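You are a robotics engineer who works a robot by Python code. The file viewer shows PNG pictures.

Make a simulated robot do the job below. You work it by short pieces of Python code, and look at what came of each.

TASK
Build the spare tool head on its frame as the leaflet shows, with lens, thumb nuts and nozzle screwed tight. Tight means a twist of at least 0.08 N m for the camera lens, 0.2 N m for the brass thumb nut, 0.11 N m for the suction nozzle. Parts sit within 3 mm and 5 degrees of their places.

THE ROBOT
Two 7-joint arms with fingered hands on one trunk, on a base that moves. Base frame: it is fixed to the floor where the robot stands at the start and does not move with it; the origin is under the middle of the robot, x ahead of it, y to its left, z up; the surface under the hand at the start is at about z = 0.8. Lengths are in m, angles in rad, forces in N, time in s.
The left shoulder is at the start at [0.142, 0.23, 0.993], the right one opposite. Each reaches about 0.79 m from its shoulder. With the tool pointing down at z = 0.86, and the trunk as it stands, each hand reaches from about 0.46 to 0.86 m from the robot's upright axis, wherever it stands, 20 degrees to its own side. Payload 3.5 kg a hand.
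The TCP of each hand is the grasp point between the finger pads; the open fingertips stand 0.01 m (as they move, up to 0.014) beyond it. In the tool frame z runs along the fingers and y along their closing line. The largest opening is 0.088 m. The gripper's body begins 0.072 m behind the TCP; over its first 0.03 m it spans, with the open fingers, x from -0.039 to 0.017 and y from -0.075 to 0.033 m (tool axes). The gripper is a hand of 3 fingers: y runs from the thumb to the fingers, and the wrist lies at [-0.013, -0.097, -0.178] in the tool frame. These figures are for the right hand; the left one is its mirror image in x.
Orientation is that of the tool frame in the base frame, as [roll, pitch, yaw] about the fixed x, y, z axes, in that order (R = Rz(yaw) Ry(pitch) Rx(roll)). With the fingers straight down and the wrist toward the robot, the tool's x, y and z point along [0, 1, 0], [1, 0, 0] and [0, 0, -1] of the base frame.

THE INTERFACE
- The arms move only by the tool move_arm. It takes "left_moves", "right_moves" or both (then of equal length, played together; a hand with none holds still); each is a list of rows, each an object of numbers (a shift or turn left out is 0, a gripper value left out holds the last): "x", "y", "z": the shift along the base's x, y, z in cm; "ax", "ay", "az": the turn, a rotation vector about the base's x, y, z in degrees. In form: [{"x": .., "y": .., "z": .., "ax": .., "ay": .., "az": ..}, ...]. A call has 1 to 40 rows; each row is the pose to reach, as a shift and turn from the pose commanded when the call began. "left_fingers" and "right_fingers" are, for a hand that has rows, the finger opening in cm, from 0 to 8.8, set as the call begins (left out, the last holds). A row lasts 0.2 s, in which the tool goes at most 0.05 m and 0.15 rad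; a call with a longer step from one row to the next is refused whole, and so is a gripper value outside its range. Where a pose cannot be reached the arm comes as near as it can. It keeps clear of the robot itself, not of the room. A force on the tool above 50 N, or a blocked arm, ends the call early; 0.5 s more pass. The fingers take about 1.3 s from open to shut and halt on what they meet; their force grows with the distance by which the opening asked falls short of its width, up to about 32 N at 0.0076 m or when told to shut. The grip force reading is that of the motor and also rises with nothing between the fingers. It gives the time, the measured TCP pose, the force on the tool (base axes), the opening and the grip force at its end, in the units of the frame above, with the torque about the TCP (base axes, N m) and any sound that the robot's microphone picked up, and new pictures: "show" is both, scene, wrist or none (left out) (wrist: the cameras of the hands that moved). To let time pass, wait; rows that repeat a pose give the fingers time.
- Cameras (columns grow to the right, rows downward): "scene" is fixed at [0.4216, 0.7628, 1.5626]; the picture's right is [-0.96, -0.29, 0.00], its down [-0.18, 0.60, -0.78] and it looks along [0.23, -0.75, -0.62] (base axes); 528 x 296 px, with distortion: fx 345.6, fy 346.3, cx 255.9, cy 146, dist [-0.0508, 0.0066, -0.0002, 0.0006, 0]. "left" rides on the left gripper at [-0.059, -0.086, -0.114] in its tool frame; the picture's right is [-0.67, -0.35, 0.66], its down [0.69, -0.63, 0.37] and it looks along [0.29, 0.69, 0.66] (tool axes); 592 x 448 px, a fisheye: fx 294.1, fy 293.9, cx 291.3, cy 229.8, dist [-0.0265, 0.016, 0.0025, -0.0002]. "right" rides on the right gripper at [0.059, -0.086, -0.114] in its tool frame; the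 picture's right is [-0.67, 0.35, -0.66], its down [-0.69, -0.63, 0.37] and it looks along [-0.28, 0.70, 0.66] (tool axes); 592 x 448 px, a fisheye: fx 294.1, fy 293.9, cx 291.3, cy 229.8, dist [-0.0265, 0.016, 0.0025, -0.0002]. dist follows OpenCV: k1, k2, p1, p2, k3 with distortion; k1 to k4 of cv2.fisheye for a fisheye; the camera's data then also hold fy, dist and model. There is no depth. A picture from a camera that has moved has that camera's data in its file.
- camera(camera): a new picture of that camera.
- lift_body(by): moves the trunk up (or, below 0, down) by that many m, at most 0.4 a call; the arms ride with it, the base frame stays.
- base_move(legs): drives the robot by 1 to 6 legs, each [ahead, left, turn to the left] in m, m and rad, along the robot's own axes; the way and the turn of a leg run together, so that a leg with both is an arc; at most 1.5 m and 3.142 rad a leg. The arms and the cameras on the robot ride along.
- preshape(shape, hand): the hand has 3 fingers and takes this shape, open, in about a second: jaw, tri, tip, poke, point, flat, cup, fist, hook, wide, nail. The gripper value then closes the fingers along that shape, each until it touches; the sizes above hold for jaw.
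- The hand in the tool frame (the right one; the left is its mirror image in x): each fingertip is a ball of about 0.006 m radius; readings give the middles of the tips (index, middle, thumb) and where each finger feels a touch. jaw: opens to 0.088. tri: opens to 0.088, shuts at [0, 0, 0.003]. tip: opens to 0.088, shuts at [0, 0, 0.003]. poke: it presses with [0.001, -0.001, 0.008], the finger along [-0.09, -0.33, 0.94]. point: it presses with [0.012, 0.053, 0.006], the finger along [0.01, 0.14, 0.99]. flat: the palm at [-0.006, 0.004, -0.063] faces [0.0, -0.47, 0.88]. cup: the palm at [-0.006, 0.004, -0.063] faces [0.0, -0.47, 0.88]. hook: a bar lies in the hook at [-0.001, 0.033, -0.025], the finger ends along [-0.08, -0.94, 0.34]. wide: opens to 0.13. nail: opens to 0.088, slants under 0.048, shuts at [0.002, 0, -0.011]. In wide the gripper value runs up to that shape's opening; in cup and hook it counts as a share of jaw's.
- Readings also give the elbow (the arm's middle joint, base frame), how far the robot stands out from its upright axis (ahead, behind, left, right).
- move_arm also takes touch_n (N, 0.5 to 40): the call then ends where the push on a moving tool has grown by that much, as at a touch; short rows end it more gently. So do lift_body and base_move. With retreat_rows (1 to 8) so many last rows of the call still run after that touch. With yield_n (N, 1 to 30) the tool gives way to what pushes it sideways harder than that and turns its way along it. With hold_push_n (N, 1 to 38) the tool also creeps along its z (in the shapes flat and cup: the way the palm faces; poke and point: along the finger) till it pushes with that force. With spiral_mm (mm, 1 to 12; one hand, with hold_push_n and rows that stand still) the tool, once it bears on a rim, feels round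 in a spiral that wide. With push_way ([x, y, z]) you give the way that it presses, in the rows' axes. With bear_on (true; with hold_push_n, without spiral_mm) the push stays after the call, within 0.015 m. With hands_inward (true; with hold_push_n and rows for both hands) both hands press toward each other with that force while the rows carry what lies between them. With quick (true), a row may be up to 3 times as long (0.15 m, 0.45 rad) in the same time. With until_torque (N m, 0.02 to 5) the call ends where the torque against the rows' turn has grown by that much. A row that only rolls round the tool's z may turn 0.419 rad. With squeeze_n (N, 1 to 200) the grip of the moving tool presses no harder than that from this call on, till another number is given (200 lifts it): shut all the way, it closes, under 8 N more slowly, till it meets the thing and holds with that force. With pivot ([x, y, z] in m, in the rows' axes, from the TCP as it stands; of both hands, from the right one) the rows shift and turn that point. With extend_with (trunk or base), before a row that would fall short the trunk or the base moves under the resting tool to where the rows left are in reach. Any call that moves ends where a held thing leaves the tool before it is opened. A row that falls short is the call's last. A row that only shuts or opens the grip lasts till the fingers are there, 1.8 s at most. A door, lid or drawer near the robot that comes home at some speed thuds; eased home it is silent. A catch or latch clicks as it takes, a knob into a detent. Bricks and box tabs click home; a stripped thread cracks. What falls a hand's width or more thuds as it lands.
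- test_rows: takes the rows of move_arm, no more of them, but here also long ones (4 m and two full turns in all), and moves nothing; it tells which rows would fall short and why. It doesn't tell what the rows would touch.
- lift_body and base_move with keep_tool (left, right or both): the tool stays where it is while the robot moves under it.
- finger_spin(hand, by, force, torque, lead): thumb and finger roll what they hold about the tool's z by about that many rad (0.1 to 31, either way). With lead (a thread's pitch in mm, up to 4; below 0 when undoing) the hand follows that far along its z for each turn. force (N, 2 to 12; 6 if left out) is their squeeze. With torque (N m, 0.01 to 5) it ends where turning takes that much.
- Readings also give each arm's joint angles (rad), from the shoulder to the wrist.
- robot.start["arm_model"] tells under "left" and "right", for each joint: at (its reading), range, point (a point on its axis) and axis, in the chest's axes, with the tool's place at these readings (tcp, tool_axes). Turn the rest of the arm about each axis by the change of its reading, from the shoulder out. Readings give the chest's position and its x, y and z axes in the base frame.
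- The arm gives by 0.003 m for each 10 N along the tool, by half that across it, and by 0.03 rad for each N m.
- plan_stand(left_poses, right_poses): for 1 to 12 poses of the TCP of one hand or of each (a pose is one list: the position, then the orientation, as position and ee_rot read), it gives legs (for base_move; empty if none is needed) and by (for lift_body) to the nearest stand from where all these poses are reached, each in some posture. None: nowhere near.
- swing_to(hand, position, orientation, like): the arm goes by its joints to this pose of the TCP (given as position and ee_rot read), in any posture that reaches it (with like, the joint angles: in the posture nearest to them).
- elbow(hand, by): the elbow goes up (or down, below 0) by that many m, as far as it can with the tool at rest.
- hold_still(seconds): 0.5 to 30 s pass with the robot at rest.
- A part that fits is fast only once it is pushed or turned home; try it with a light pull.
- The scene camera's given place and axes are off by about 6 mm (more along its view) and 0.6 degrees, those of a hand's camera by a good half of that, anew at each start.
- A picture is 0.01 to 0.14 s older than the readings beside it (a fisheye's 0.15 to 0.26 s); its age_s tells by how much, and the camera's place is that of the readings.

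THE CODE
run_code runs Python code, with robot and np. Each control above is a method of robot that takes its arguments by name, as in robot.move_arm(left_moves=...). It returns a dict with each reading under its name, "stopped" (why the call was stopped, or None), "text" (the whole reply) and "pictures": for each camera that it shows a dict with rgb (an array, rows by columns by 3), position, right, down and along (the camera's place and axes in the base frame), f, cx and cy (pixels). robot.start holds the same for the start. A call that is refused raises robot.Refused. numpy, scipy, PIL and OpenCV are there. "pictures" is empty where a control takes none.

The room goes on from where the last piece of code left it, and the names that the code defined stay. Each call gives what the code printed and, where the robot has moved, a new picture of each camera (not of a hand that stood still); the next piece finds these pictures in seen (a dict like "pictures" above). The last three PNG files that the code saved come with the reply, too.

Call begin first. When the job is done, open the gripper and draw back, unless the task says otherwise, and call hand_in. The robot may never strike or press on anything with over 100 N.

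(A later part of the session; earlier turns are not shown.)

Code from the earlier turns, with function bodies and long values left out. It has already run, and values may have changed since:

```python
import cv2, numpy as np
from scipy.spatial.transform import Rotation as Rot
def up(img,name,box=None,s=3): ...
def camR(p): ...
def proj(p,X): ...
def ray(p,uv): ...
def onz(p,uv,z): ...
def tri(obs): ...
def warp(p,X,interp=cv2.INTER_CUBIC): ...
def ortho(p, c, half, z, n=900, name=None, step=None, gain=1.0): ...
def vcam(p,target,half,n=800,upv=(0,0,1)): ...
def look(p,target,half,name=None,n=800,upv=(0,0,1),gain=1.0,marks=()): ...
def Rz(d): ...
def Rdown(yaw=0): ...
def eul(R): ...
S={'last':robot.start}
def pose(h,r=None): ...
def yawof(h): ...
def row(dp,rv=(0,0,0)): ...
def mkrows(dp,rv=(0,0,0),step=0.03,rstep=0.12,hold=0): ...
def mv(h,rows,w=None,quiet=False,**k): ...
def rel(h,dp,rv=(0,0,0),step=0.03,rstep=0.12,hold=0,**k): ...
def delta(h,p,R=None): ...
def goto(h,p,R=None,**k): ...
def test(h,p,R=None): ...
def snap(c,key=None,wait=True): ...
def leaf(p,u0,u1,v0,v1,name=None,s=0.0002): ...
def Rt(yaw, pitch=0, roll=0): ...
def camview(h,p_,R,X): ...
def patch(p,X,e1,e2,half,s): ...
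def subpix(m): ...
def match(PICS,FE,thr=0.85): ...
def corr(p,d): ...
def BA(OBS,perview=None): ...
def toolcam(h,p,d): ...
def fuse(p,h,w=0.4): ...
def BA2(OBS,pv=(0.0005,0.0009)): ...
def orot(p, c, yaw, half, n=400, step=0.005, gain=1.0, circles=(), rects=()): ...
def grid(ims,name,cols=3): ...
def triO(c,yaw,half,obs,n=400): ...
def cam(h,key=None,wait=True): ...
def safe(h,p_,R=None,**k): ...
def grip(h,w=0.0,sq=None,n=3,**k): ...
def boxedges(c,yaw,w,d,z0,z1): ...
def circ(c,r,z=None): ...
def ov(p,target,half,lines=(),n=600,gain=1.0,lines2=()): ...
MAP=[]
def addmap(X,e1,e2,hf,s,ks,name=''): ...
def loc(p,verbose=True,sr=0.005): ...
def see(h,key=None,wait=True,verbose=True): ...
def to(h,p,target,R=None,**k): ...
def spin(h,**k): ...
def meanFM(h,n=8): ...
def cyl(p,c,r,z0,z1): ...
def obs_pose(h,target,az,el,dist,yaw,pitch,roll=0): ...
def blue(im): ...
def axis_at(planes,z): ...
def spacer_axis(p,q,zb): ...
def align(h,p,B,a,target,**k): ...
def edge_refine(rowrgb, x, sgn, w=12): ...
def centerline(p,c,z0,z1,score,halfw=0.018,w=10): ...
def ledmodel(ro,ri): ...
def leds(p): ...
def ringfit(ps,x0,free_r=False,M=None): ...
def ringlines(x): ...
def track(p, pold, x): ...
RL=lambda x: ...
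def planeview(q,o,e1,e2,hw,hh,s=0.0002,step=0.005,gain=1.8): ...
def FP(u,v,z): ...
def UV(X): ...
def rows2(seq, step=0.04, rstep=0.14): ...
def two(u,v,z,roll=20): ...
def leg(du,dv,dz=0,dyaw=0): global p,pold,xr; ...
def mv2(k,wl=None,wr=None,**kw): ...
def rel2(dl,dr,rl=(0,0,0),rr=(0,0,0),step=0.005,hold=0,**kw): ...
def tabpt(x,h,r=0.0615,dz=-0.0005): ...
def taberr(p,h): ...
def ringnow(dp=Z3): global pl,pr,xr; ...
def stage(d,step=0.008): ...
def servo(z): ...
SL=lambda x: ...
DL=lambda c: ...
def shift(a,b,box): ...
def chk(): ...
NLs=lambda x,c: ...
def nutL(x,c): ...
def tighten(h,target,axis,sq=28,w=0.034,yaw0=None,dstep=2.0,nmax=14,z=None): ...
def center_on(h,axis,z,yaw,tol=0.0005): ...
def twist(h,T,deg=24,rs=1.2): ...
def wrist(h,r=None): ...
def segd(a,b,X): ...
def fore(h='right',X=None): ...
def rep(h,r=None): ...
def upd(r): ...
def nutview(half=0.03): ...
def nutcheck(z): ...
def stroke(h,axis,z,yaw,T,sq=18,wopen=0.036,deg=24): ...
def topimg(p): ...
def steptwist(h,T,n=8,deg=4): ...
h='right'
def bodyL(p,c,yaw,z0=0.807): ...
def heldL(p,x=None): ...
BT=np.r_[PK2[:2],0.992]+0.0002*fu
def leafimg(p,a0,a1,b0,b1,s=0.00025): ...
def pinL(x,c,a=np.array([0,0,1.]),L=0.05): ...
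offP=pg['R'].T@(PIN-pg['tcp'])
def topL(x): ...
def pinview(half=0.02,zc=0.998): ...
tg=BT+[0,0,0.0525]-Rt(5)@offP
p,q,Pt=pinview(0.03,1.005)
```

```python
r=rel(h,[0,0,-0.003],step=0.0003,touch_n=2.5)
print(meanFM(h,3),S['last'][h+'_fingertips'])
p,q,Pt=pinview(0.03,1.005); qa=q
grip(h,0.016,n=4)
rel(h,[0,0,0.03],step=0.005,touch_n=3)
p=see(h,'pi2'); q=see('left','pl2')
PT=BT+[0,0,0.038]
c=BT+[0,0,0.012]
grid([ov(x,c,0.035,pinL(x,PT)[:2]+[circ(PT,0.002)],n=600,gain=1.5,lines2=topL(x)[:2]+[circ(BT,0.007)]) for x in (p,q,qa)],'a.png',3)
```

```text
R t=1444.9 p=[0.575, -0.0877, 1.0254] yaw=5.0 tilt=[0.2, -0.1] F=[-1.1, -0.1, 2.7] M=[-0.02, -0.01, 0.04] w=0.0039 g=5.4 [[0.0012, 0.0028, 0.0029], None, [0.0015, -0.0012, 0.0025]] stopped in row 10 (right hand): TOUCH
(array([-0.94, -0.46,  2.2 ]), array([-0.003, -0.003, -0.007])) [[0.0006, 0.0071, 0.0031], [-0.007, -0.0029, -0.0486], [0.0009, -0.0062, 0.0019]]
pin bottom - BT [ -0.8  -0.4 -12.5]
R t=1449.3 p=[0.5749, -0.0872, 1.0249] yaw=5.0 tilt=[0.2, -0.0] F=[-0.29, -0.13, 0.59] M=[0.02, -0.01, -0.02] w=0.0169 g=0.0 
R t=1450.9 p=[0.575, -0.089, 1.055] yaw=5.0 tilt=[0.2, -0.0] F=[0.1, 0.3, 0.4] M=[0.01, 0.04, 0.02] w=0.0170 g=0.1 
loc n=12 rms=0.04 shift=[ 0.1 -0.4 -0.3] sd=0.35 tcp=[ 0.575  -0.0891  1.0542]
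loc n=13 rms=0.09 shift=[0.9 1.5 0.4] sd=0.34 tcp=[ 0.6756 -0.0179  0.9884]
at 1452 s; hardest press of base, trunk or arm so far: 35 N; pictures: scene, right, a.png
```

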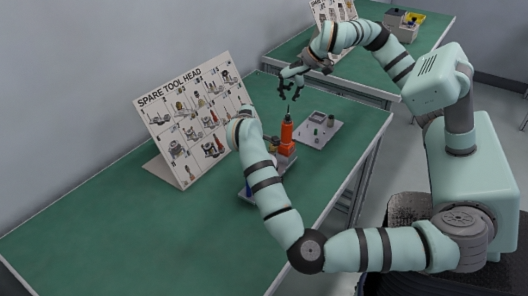

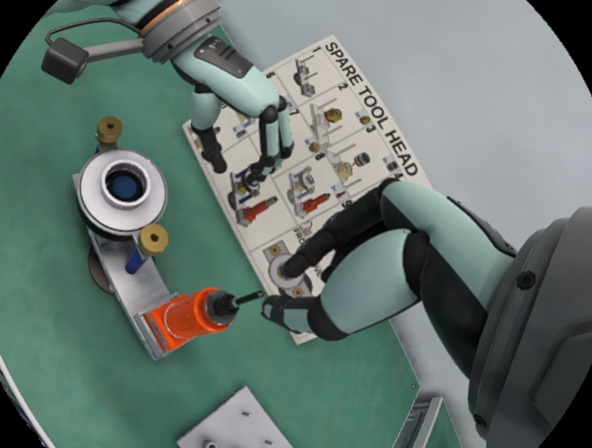

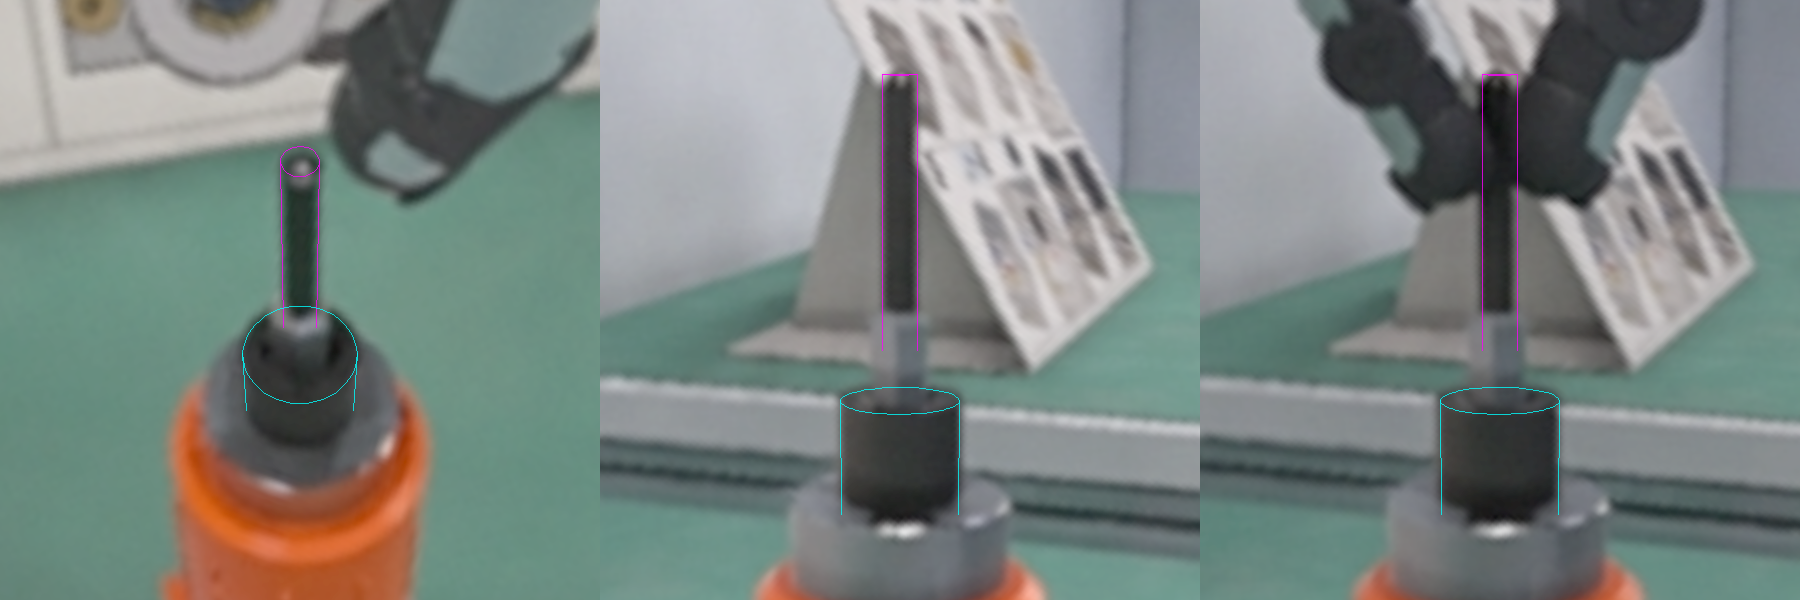

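```python
PT=BT+[0,0,0.038]; OR=PT.copy()
GS=np.array([0.5052,-0.2765,0.8285])
rel(h,[0,0,0.02])
safe(h,[0.52,-0.26,1.06],Rt(5),step=0.025)
grip(h,0.026,n=2)
safe(h,[GS[0]+0.005,GS[1]-0.01,0.865],Rt(50),step=0.02,rstep=0.08); fore(h)
p1=see(h,'g1')
safe(h,[GS[0],GS[1],0.86],Rt(5),step=0.02,rstep=0.08); fore(h)
p2=see(h,'g2')
def slL(x,c): return cyl(x,c,0.0058,c[2]-0.0215,c[2])+[circ(c,0.0038)]
grid([ov(x,GS-[0,0,0.01],0.02,slL(x,GS),n=500,gain=1.2) for x in (p1,p2)]+[orot(x,GS,0,0.01,500,circles=[0.0058,0.0038]) for x in (p1,p2)],'a.png',2)
```

```text
R t=1452.7 p=[0.5756, -0.0877, 1.0743] yaw=5.0 tilt=[0.2, -0.0] F=[0.4, 0.6, -0.6] M=[0.0, -0.03, -0.03] w=0.0170 g=0.0 
R t=1454.9 p=[0.5202, -0.262, 1.0605] yaw=5.1 tilt=[-0.1, 0.3] F=[0.7, 0.2, 0.0] M=[-0.01, 0.0, -0.01] w=0.0170 g=0.1 
R t=1455.7 p=[0.5199, -0.2625, 1.0608] yaw=5.1 tilt=[-0.1, 0.3] F=[-0.18, 0.22, 0.04] M=[0.01, 0.0, 0.01] w=0.0263 g=0.0 
R t=1458.7 p=[0.511, -0.2841, 0.8627] yaw=49.6 tilt=[0.1, -0.0] F=[0.0, 0.2, 1.0] M=[0.0, 0.02, -0.03] w=0.0264 g=0.1 
  forearm axis to tip 0.3022 [-0.117 -0.278  0.011] elbow [0.207, -0.5159, 1.067]
loc n=22 rms=0.09 shift=[-0.2 -0.6 -0.1] sd=0.28 tcp=[ 0.5101 -0.2846  0.8636]
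R t=1461.7 p=[0.5037, -0.2771, 0.8616] yaw=5.3 tilt=[0.1, -0.1] F=[0.1, 0.5, 0.0] M=[0.01, 0.03, 0.01] w=0.0264 g=0.0 
  forearm axis to tip 0.2692 [-0.167 -0.211  0.009] elbow [0.2163, -0.515, 1.0701]
loc n=12 rms=0.06 shift=[-0.1  0.3 -0.2] sd=0.23 tcp=[ 0.5039 -0.2773  0.8612]
at 1462 s; hardest press of base, trunk or arm so far: 35 N; pictures: scene, right, a.png
```

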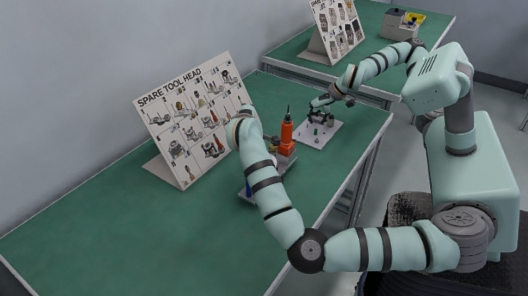

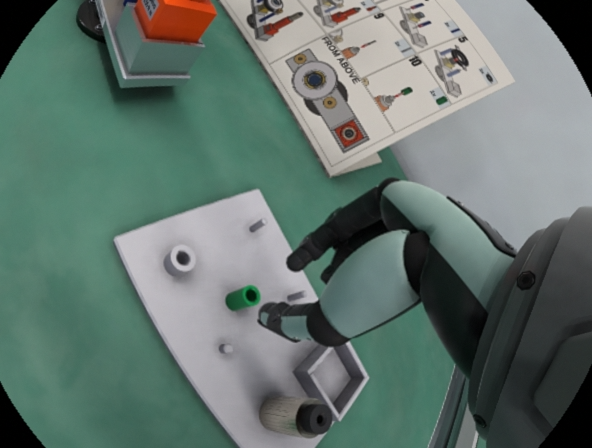

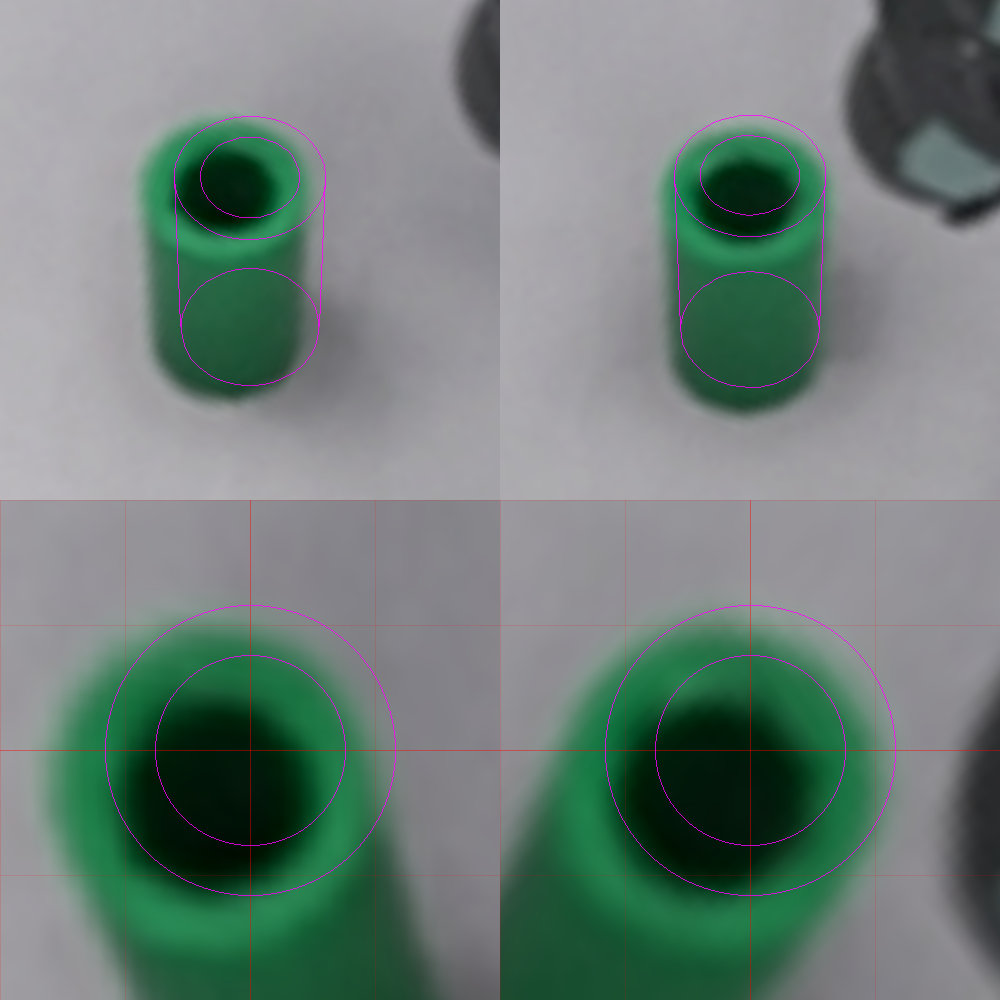

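```python
MAP[:]=[m for m in MAP if m['name']!='green']
GS=GS+[-0.0015,0.0015,0]
def slL(x,c): return cyl(x,c,0.0064,c[2]-0.0215,c[2])+[circ(c,0.0042)]
ax=GS-Rt(5)@np.array([0.0004,0,0])
p=center_on(h,ax,0.842,5,tol=0.0005)
p=center_on(h,ax,0.8245,5,tol=0.0003)
grid([ov(p,GS-[0,0,0.01],0.03,slL(p,GS),n=600,gain=1.3)],'a.png',1)
```

```text
R t=1463.8 p=[0.5028, -0.2746, 0.842] yaw=5.4 tilt=[0.1, -0.1] F=[-0.3, 0.1, -0.1] M=[-0.02, -0.01, 0.03] w=0.0264 g=0.1 
centred [-0.9  0.3  0.8]
R t=1468.7 p=[0.5043, -0.2755, 0.8234] yaw=4.8 tilt=[0.0, -0.0] F=[-0.6, 0.1, 0.0] M=[0.01, -0.02, -0.01] w=0.0264 g=0.1 
centred [ 0.  -0.4  0.2]
at 1472 s; hardest press of base, trunk or arm so far: 35 N; pictures: scene, right, a.png
```

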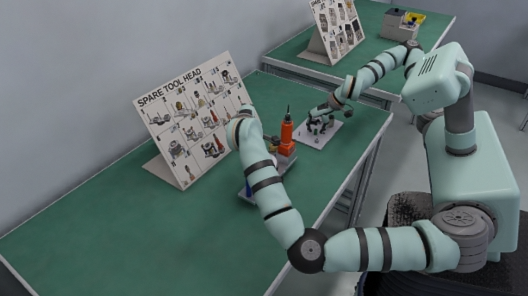

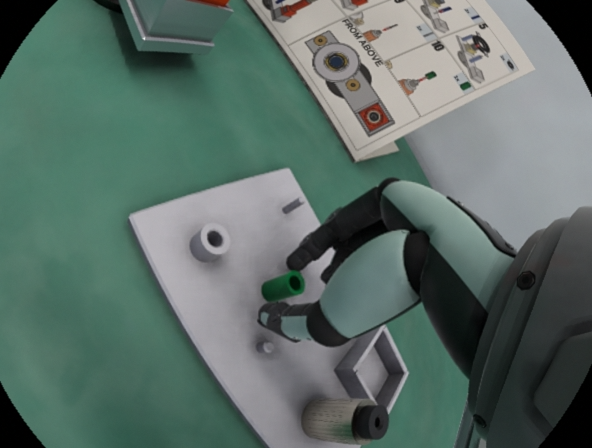

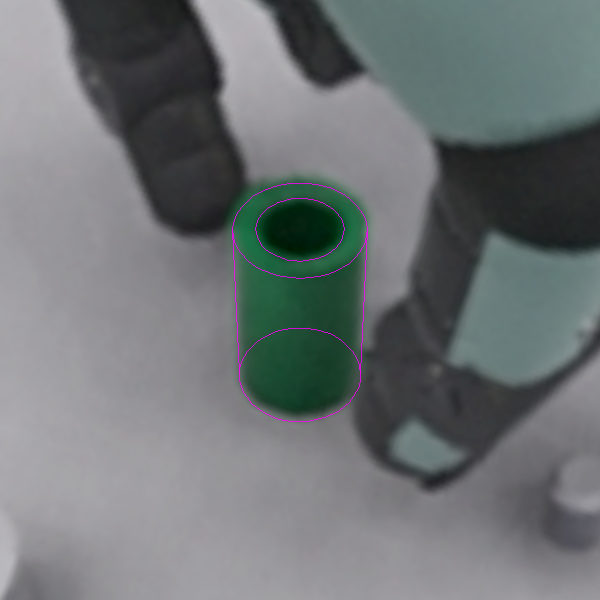

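```python
rel(h,[0,-0.0002,0],quiet=True)
grip(h,0.0,sq=5,n=10); print(meanFM(h,2),S['last'][h+'_fingertips'],S['last'][h+'_gripper_width'],S['last'][h+'_grasp_force'])
pg=see(h,'gg')
offS=pg['R'].T@(GS-pg['tcp']); print(offS)
rel(h,[0,0,0.006],step=0.001)
print(meanFM(h,2),S['last'][h+'_fingertips'])
a=see(h); upd(robot.hold_still(seconds=4)); p=see(h,'gg2'); print(shift(a,p,(260,270,305,302)),S['last'][h+'_fingertips'])
grid([ov(x,GS-[0,0,0.008],0.025,slL(x,x['tcp']+x['R']@offS),n=600,gain=1.4) for x in (pg,p)],'a.png',2)
```

```text
R t=1474.9 p=[0.5038, -0.2751, 0.8252] yaw=4.8 tilt=[0.0, -0.0] F=[0.02, -0.05, 0.32] M=[-0.02, -0.03, -0.02] w=0.0081 g=5.0 [[0.0004, 0.0057, 0.0045], None, [-0.0005, -0.0069, 0.0018]]
(array([-0.12,  0.14,  0.16]), array([-0.005,  0.   ,  0.02 ])) [[0.001, 0.0081, 0.004], [-0.0077, -0.0033, -0.0483], [0.0009, -0.0122, 0.0028]] 0.0081 5.0
loc n=9 rms=0.04 shift=[-0.2 -0.2  0.1] sd=0.32 tcp=[ 0.5035 -0.2751  0.8253]
[ 0.00010862  0.00025056 -0.00321547]
R t=1477.8 p=[0.5034, -0.2749, 0.83] yaw=4.8 tilt=[0.0, -0.0] F=[-0.6, 0.3, 0.2] M=[0.0, 0.01, -0.01] w=0.0082 g=5.3 [[0.0012, 0.0064, 0.0034], None, [0.0015, -0.0063, 0.0014]]
(array([-0.15, -0.01, -0.02]), array([-0.005, -0.005,  0.005])) [[0.001, 0.0081, 0.004], [-0.0075, -0.0022, -0.048], [0.0005, -0.012, 0.0024]]
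loc n=9 rms=0.04 shift=[-0.6 -0.3  0.1] sd=0.32 tcp=[ 0.5031 -0.2754  0.8307]
loc n=9 rms=0.04 shift=[-0.6 -0.3  0.1] sd=0.32 tcp=[ 0.5031 -0.2754  0.8307]
[0.83 0.45 0.97] [[0.0, 0.0088, 0.0042], [-0.0075, -0.0022, -0.048], [0.0009, -0.0116, 0.0022]]
at 1484 s; hardest press of base, trunk or arm so far: 35 N; pictures: scene, right, a.png
```

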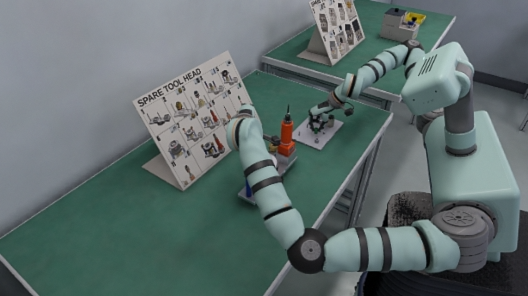

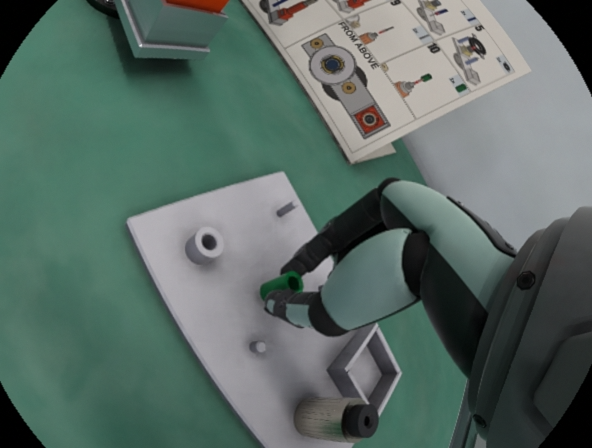

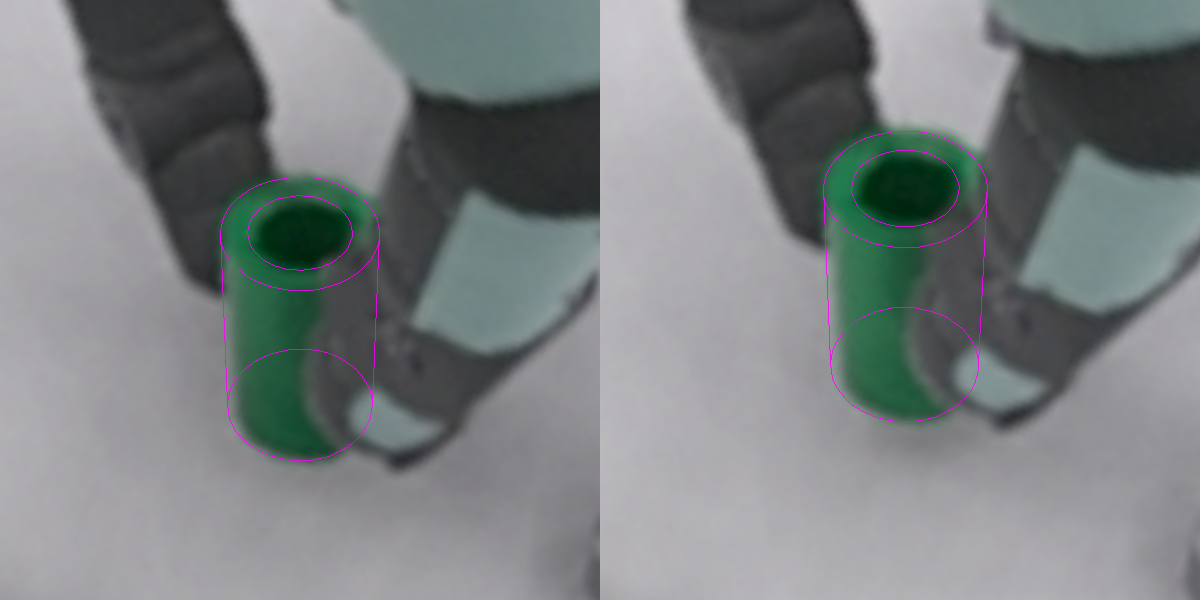

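```python
rel(h,[0,0,0.015],step=0.002)
b=snap(h); print(shift(p,b,(260,270,305,302)),S['last'][h+'_fingertips'])
rel(h,[0,0,0.225],step=0.018)
b=snap(h); print(shift(p,b,(260,270,305,302)),S['last'][h+'_fingertips'])
safe(h,[BT[0],BT[1],1.062],Rt(5),step=0.015)
def slview(half=0.03,zc=1.035):
    p=see('right',verbose=False); q=see('left',verbose=False)
    St=p['tcp']+p['R']@offS; print('sleeve bottom - BT',np.round((St-[0,0,0.0215]-BT)*1000,1))
    c=np.r_[BT[:2],zc]
    grid([ov(x,c,half,slL(x,St),n=600,gain=1.5,lines2=pinL(x,PT)[:2]+topL(x)[:2]+[circ(BT,0.007)]) for x in (p,q)]+[ov(x,c,half,n=600,gain=1.5) for x in (p,q)],'a.png',2)
    return p,q,St
p,q,St=slview(0.035,1.04)
```

```text
R t=1485.9 p=[0.5051, -0.2771, 0.8456] yaw=4.8 tilt=[0.0, -0.0] F=[0.0, -0.4, -0.2] M=[-0.01, -0.02, -0.01] w=0.0066 g=5.1 [[0.0007, 0.0057, 0.0037], None, [0.0007, -0.0069, 0.0027]]
[-0.67 -0.8   0.95] [[0.0012, 0.0084, 0.0038], [-0.0075, -0.0022, -0.048], [0.001, -0.0114, 0.003]]
R t=1489.3 p=[0.5046, -0.2747, 1.0697] yaw=4.8 tilt=[-0.2, 0.0] F=[0.0, -0.3, -0.2] M=[-0.02, 0.0, -0.03] w=0.0064 g=5.3 [[0.0007, 0.0064, 0.0037], None, [0.0003, -0.0068, 0.0034]]
[-0.06 -0.34  0.93] [[0.0012, 0.0084, 0.0038], [-0.0075, -0.0022, -0.048], [0.0008, -0.0125, 0.0035]]
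R t=1493.6 p=[0.5746, -0.089, 1.0631] yaw=4.8 tilt=[0.2, -0.1] F=[0.9, -0.3, -0.4] M=[0.03, -0.01, -0.04] w=0.0085 g=5.3 [[0.0003, 0.0063, 0.0032], None, [0.0012, -0.0075, 0.0035]]
sleeve bottom - BT [-1.1 -1.6 52.2]
at 1495 s; hardest press of base, trunk or arm so far: 35 N; pictures: scene, right, a.png
```

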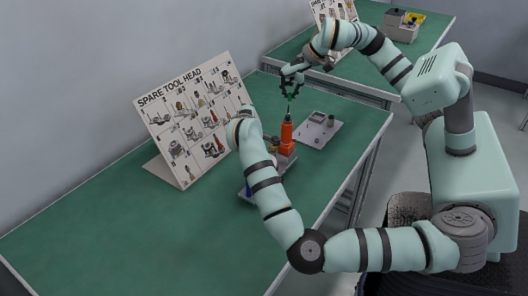

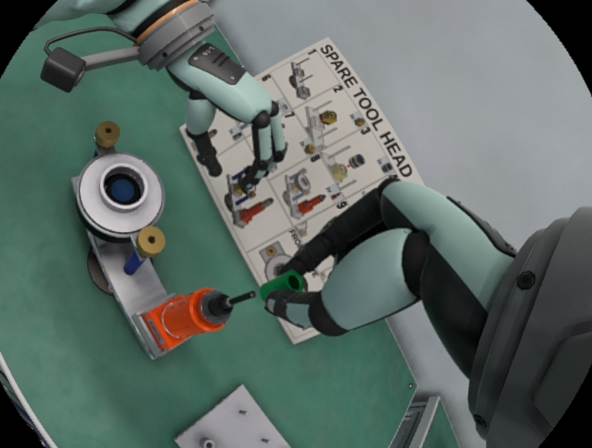

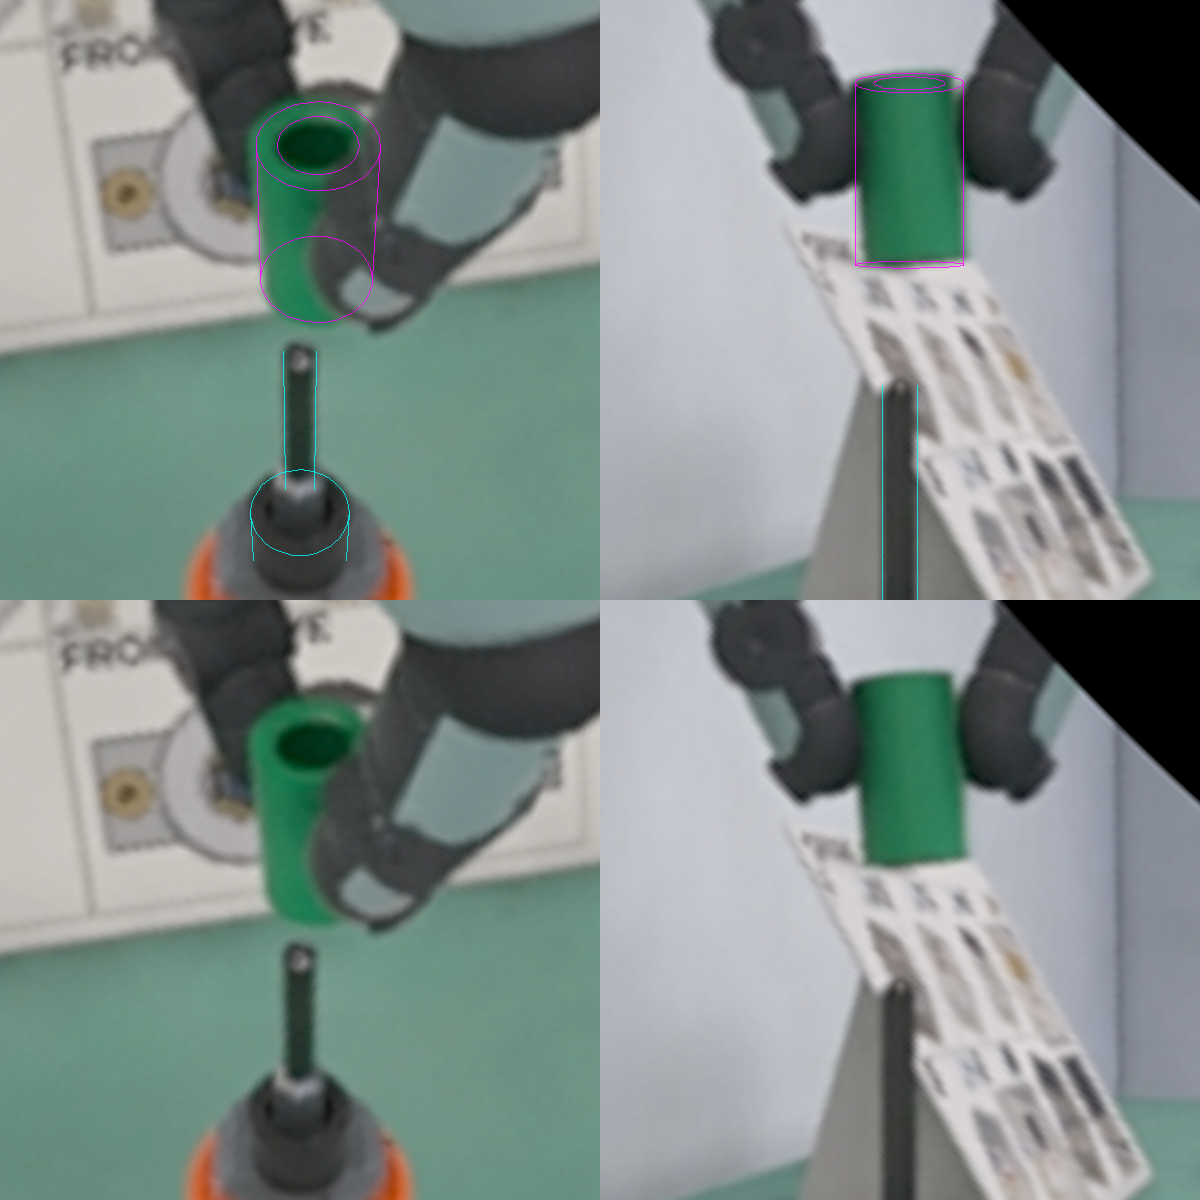

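```python
a_=np.array([np.sin(np.radians(4.2)),np.sin(np.radians(1.5)),1]); a_/=np.linalg.norm(a_)
mid=St-[0,0,0.0108]+[0.0001,0,0]
aS=p['R'].T@a_; mS=p['R'].T@(mid-p['tcp'])
def slL2(x,p):
    a=p['R']@aS; m=p['tcp']+p['R']@mS; Rr=Rot.from_rotvec(np.cross([0,0,1.],a)).as_matrix()
    n=np.cross(m-x['position'],a); n/=np.linalg.norm(n)
    return [np.array([m+a*0.0108+s*n*0.0062,m-a*0.0108+s*n*0.0062]) for s in(-1,1)]+[m+circ([0,0,0],r,z)@Rr.T for r,z in((0.0062,0.0108),(0.0042,0.0108),(0.0062,-0.0108))]
def slview(half=0.03,zc=1.035):
    p=see('right',verbose=False); q=see('left',verbose=False)
    B=p['tcp']+p['R']@(mS-0.0108*aS); print('sleeve bottom - BT',np.round((B-BT)*1000,1),'axis',np.round(p['R']@aS,3))
    c=np.r_[BT[:2],zc]
    grid([ov(x,c,half,slL2(x,p),n=600,gain=1.5,lines2=pinL(x,PT)[:2]+topL(x)[:2]+[circ(BT,0.007)]) for x in (p,q)]+[ov(x,c,half,n=600,gain=1.5) for x in (p,q)],'a.png',2)
    return p,q,B
B=mid-0.0108*a_
align(h,p,B,a_,np.r_[BT[:2],1.034],step=0.003,rstep=0.02)
p=see(h,verbose=False); B=p['tcp']+p['R']@(mS-0.0108*aS); d=np.r_[BT[:2],1.033]-B; rel(h,0.8*d)
p,q,B=slview(0.025,1.038)
```

```text
R t=1495.8 p=[0.5747, -0.089, 1.0529] yaw=4.7 tilt=[1.4, -4.1] F=[-0.2, -0.4, -0.2] M=[0.01, 0.0, -0.01] w=0.0084 g=4.6 [[-0.0001, 0.0067, 0.0025], None, [-0.0004, -0.0071, 0.0029]]
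R t=1496.8 p=[0.5741, -0.0872, 1.0517] yaw=4.8 tilt=[1.4, -4.1] F=[0.2, 0.1, 0.3] M=[0.0, -0.01, 0.01] w=0.0084 g=5.0 [[-0.0002, 0.0064, 0.0038], None, [0.0006, -0.0071, 0.0022]]
sleeve bottom - BT [-0.3  0.7 41.4] axis [0.006 0.007 1.   ]
at 1498 s; hardest press of base, trunk or arm so far: 35 N; pictures: scene, right, a.png
```

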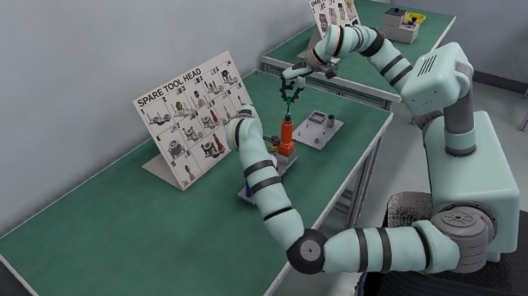

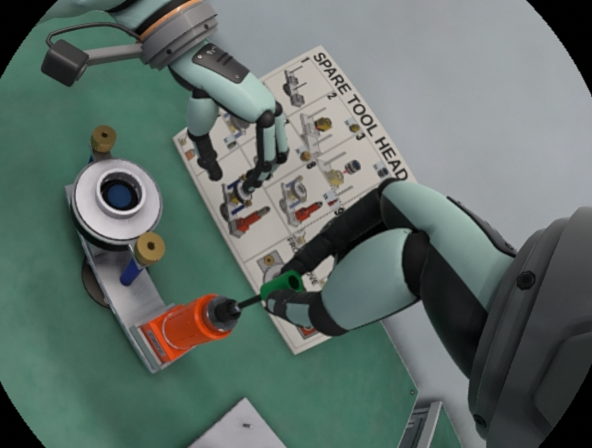

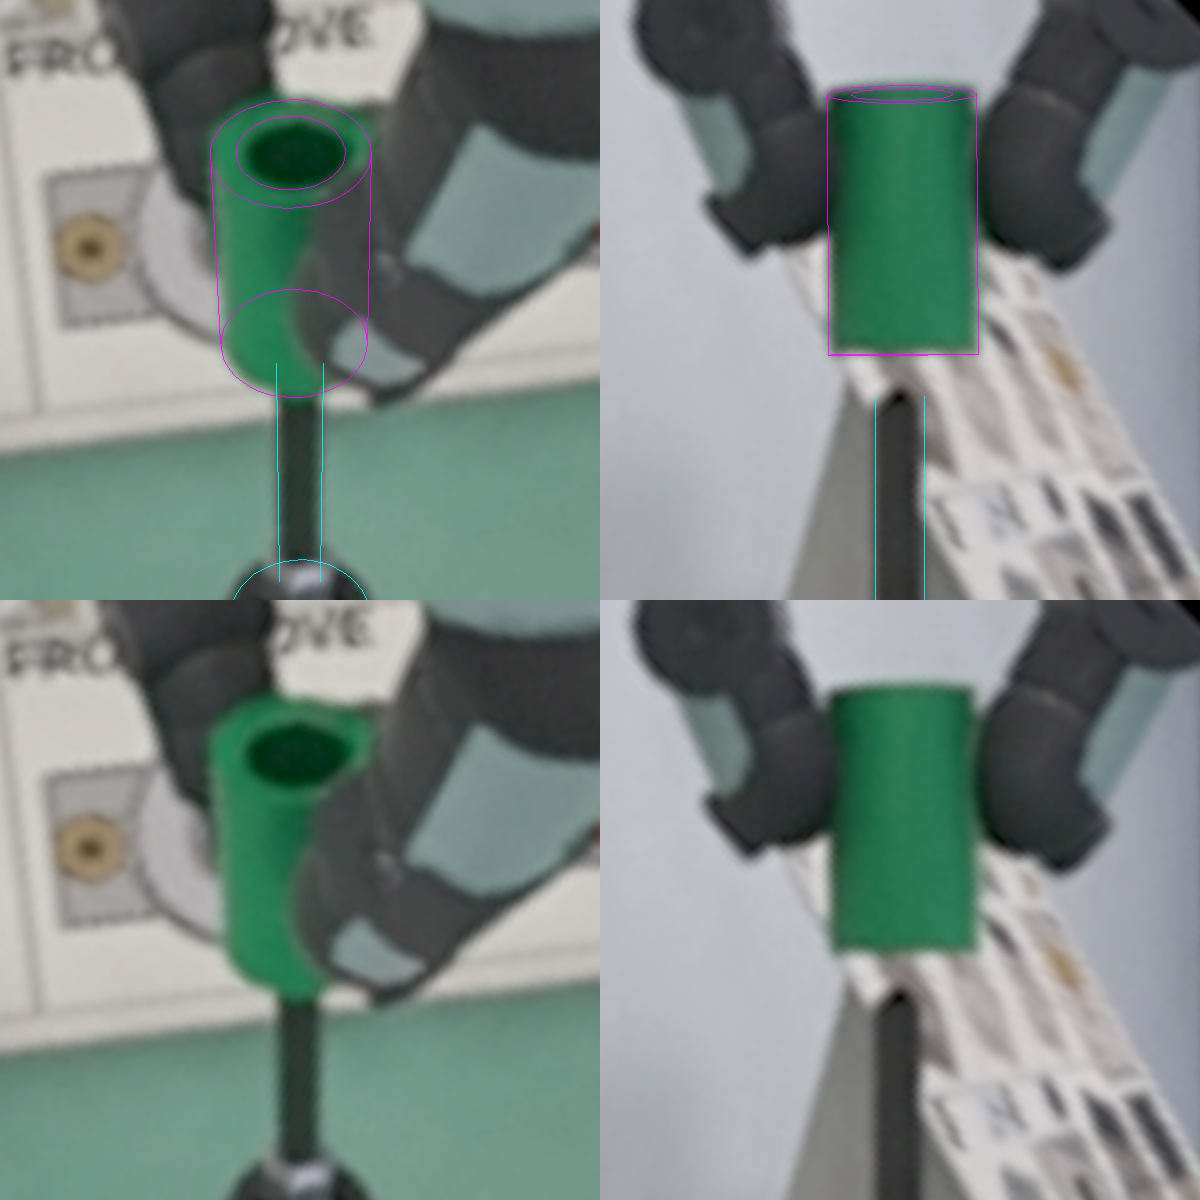

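```python
rel(h,[0.0004,-0.0005,0],quiet=True)
r=rel(h,[0,0,-0.029],step=0.002,touch_n=2)
p,q,B=slview(0.025,1.012)
```

```text
R t=1501.7 p=[0.5756, -0.0889, 1.0241] yaw=4.7 tilt=[1.3, -4.1] F=[-0.3, -0.2, -0.3] M=[0.01, -0.01, 0.01] w=0.0098 g=5.4 [[0.0019, 0.0055, 0.0032], None, [0.0011, -0.0069, 0.0021]]
sleeve bottom - BT [ 0.8 -0.7 12.9] axis [0.006 0.007 1.   ]
at 1503 s; hardest press of base, trunk or arm so far: 35 N; pictures: scene, right, a.png
```

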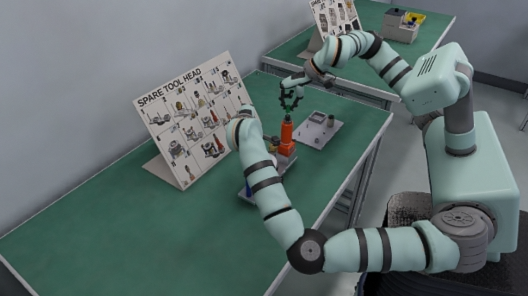

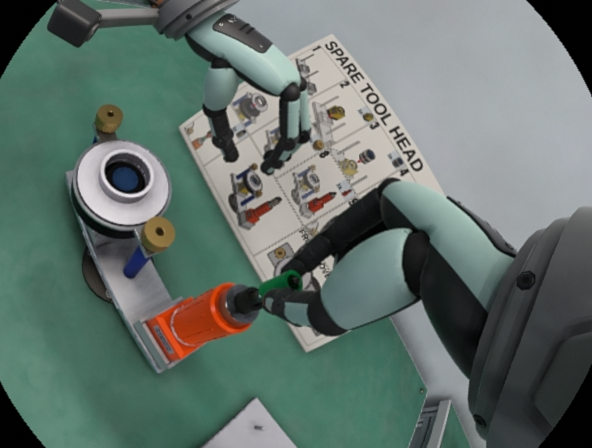

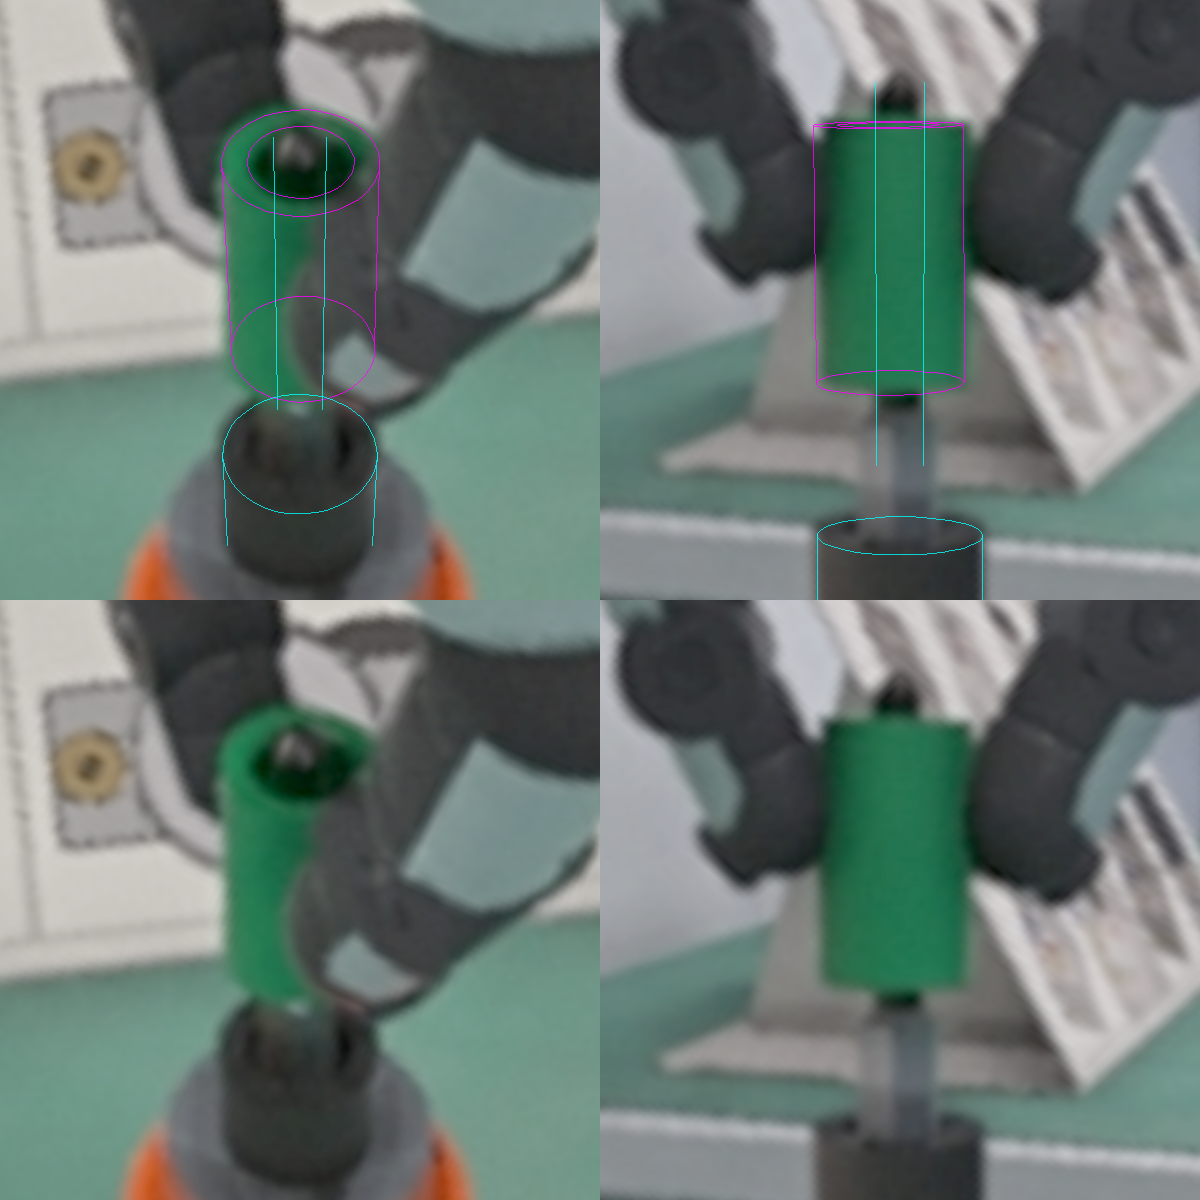

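```python
rel(h,[-0.0002,0.0001,0],quiet=True)
r=rel(h,[0,0,-0.016],step=0.0007,touch_n=2)
print(meanFM(h,2))
p,q,B=slview(0.025,1.005)
```

```text
R t=1507.7 p=[0.5753, -0.0872, 1.0111] yaw=4.8 tilt=[1.3, -4.1] F=[-0.1, 0.4, 0.7] M=[0.03, 0.02, 0.02] w=0.0048 g=5.2 [[-0.0003, 0.0068, 0.0042], None, [0.0002, -0.0077, 0.0032]] stopped in row 19 (right hand): TOUCH
(array([-0.16,  0.7 ,  0.77]), array([0.015, 0.015, 0.015]))
sleeve bottom - BT [ 0.2 -0.6  1. ] axis [0.005 0.007 1.   ]
at 1510 s; hardest press of base, trunk or arm so far: 35 N; pictures: scene, right, a.png
```

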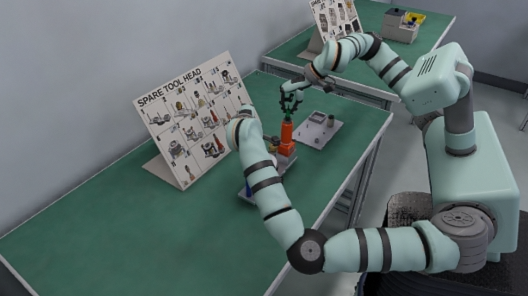

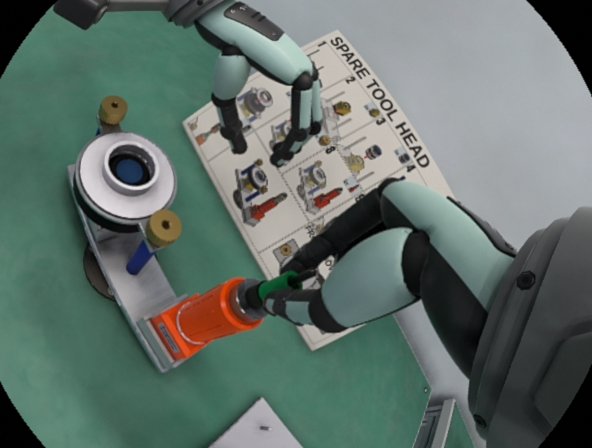

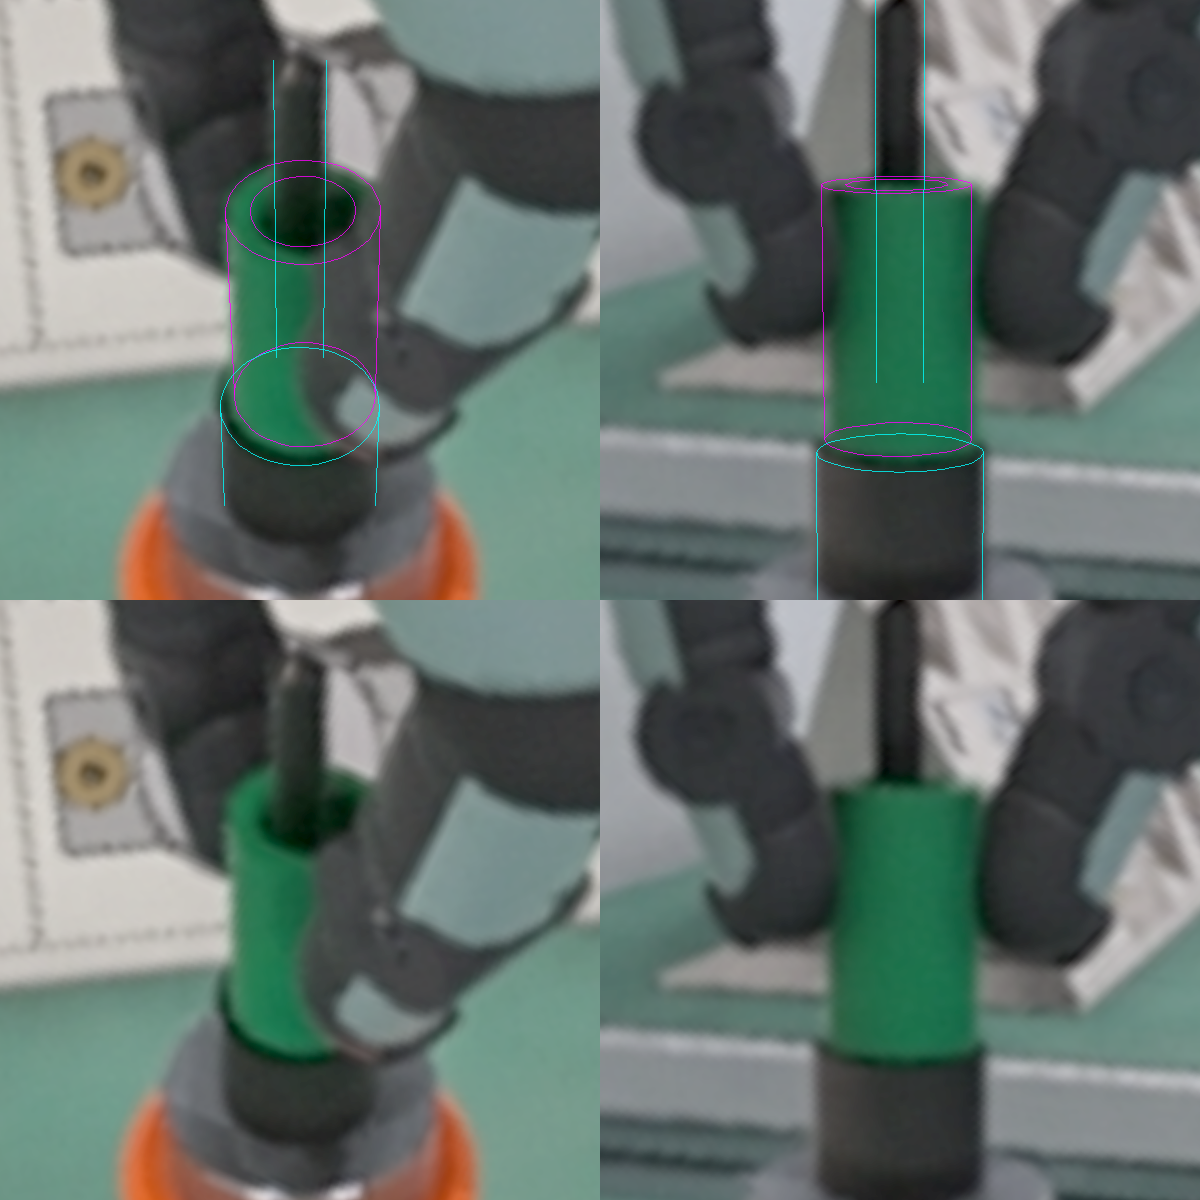

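```python
grip(h,0.024,n=4)
rel(h,[0,0,0.055],step=0.005,touch_n=3)
p=see(h,'s3'); q=see('left','s3l')
ST=BT+[0,0,0.022]
grid([ov(x,BT+[0,0,0.012],0.035,slL(x,ST),n=600,gain=1.5,lines2=pinL(x,PT)[:2]+topL(x)[:2]) for x in (p,q)],'b.png',2)
NZ=np.array([0.4597,-0.3456,0.851])
safe(h,[0.50,-0.30,1.06],Rt(5),step=0.025)
upd(robot.preshape(shape='tri',hand=h)); grip(h,0.046,n=3)
safe(h,[NZ[0]+0.005,NZ[1]-0.01,0.89],Rt(50),step=0.02,rstep=0.08); fore(h)
p1=see(h,'z1')
safe(h,[NZ[0],NZ[1],0.885],Rt(5),step=0.02,rstep=0.08); fore(h)
p2=see(h,'z2')
def nzL(x,c): return cyl(x,c,0.0135,c[2]-0.044,c[2]-0.008)+[circ(c,0.0095)]
grid([ov(x,NZ-[0,0,0.02],0.035,nzL(x,NZ),n=600,gain=1.2) for x in (p1,p2)]+[orot(x,NZ,0,0.02,600,circles=[0.0095,0.003],gain=1.6) for x in (p1,p2)],'a.png',2)
```

```text
R t=1511.5 p=[0.5754, -0.0874, 1.0109] yaw=4.8 tilt=[1.3, -4.1] F=[-0.08, 0.18, 0.4] M=[-0.02, 0.0, -0.01] w=0.0257 g=0.1 
R t=1514.1 p=[0.5739, -0.0881, 1.0658] yaw=4.8 tilt=[1.3, -4.1] F=[1.2, 0.5, -0.3] M=[0.0, -0.05, 0.02] w=0.0257 g=0.1 
loc n=13 rms=0.04 shift=[ 0.  -0.3 -0.3] sd=0.34 tcp=[ 0.574  -0.0882  1.0663]
loc n=13 rms=0.09 shift=[-0.4  0.7  0.3] sd=0.26 tcp=[ 0.6757 -0.018   0.9886]
R t=1517.5 p=[0.5009, -0.3003, 1.0594] yaw=5.1 tilt=[0.4, -0.2] F=[-0.4, -0.2, -0.3] M=[-0.01, 0.0, 0.02] w=0.0257 g=0.0 
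R t=1520.9 p=[0.5007, -0.3009, 1.0594] yaw=5.1 tilt=[0.4, -0.2] F=[0.11, -0.08, -0.15] M=[0.02, 0.04, 0.03] w=0.0462 g=0.1 
R t=1523.4 p=[0.4657, -0.3544, 0.8914] yaw=49.7 tilt=[-0.0, -0.2] F=[-0.3, -0.3, 0.5] M=[-0.01, 0.02, 0.01] w=0.0463 g=0.1 
  forearm axis to tip 0.3865 [-0.163 -0.348  0.039] elbow [0.1342, -0.5226, 1.0729]
loc n=24 rms=0.05 shift=[ 0.5  0.3 -0.1] sd=0.36 tcp=[ 0.4654 -0.3539  0.8914]
R t=1526.2 p=[0.4586, -0.344, 0.8855] yaw=5.1 tilt=[0.2, -0.2] F=[-0.7, 0.4, -0.7] M=[-0.02, -0.03, -0.02] w=0.0463 g=0.2 
  forearm axis to tip 0.3514 [-0.213 -0.278  0.033] elbow [0.1097, -0.5174, 1.0862]
loc n=8 rms=0.04 shift=[-0.3 -0.4  0.1] sd=0.38 tcp=[ 0.4586 -0.3455  0.8857]
at 1527 s; hardest press of base, trunk or arm so far: 35 N; pictures: scene, right, b.png, a.png
```

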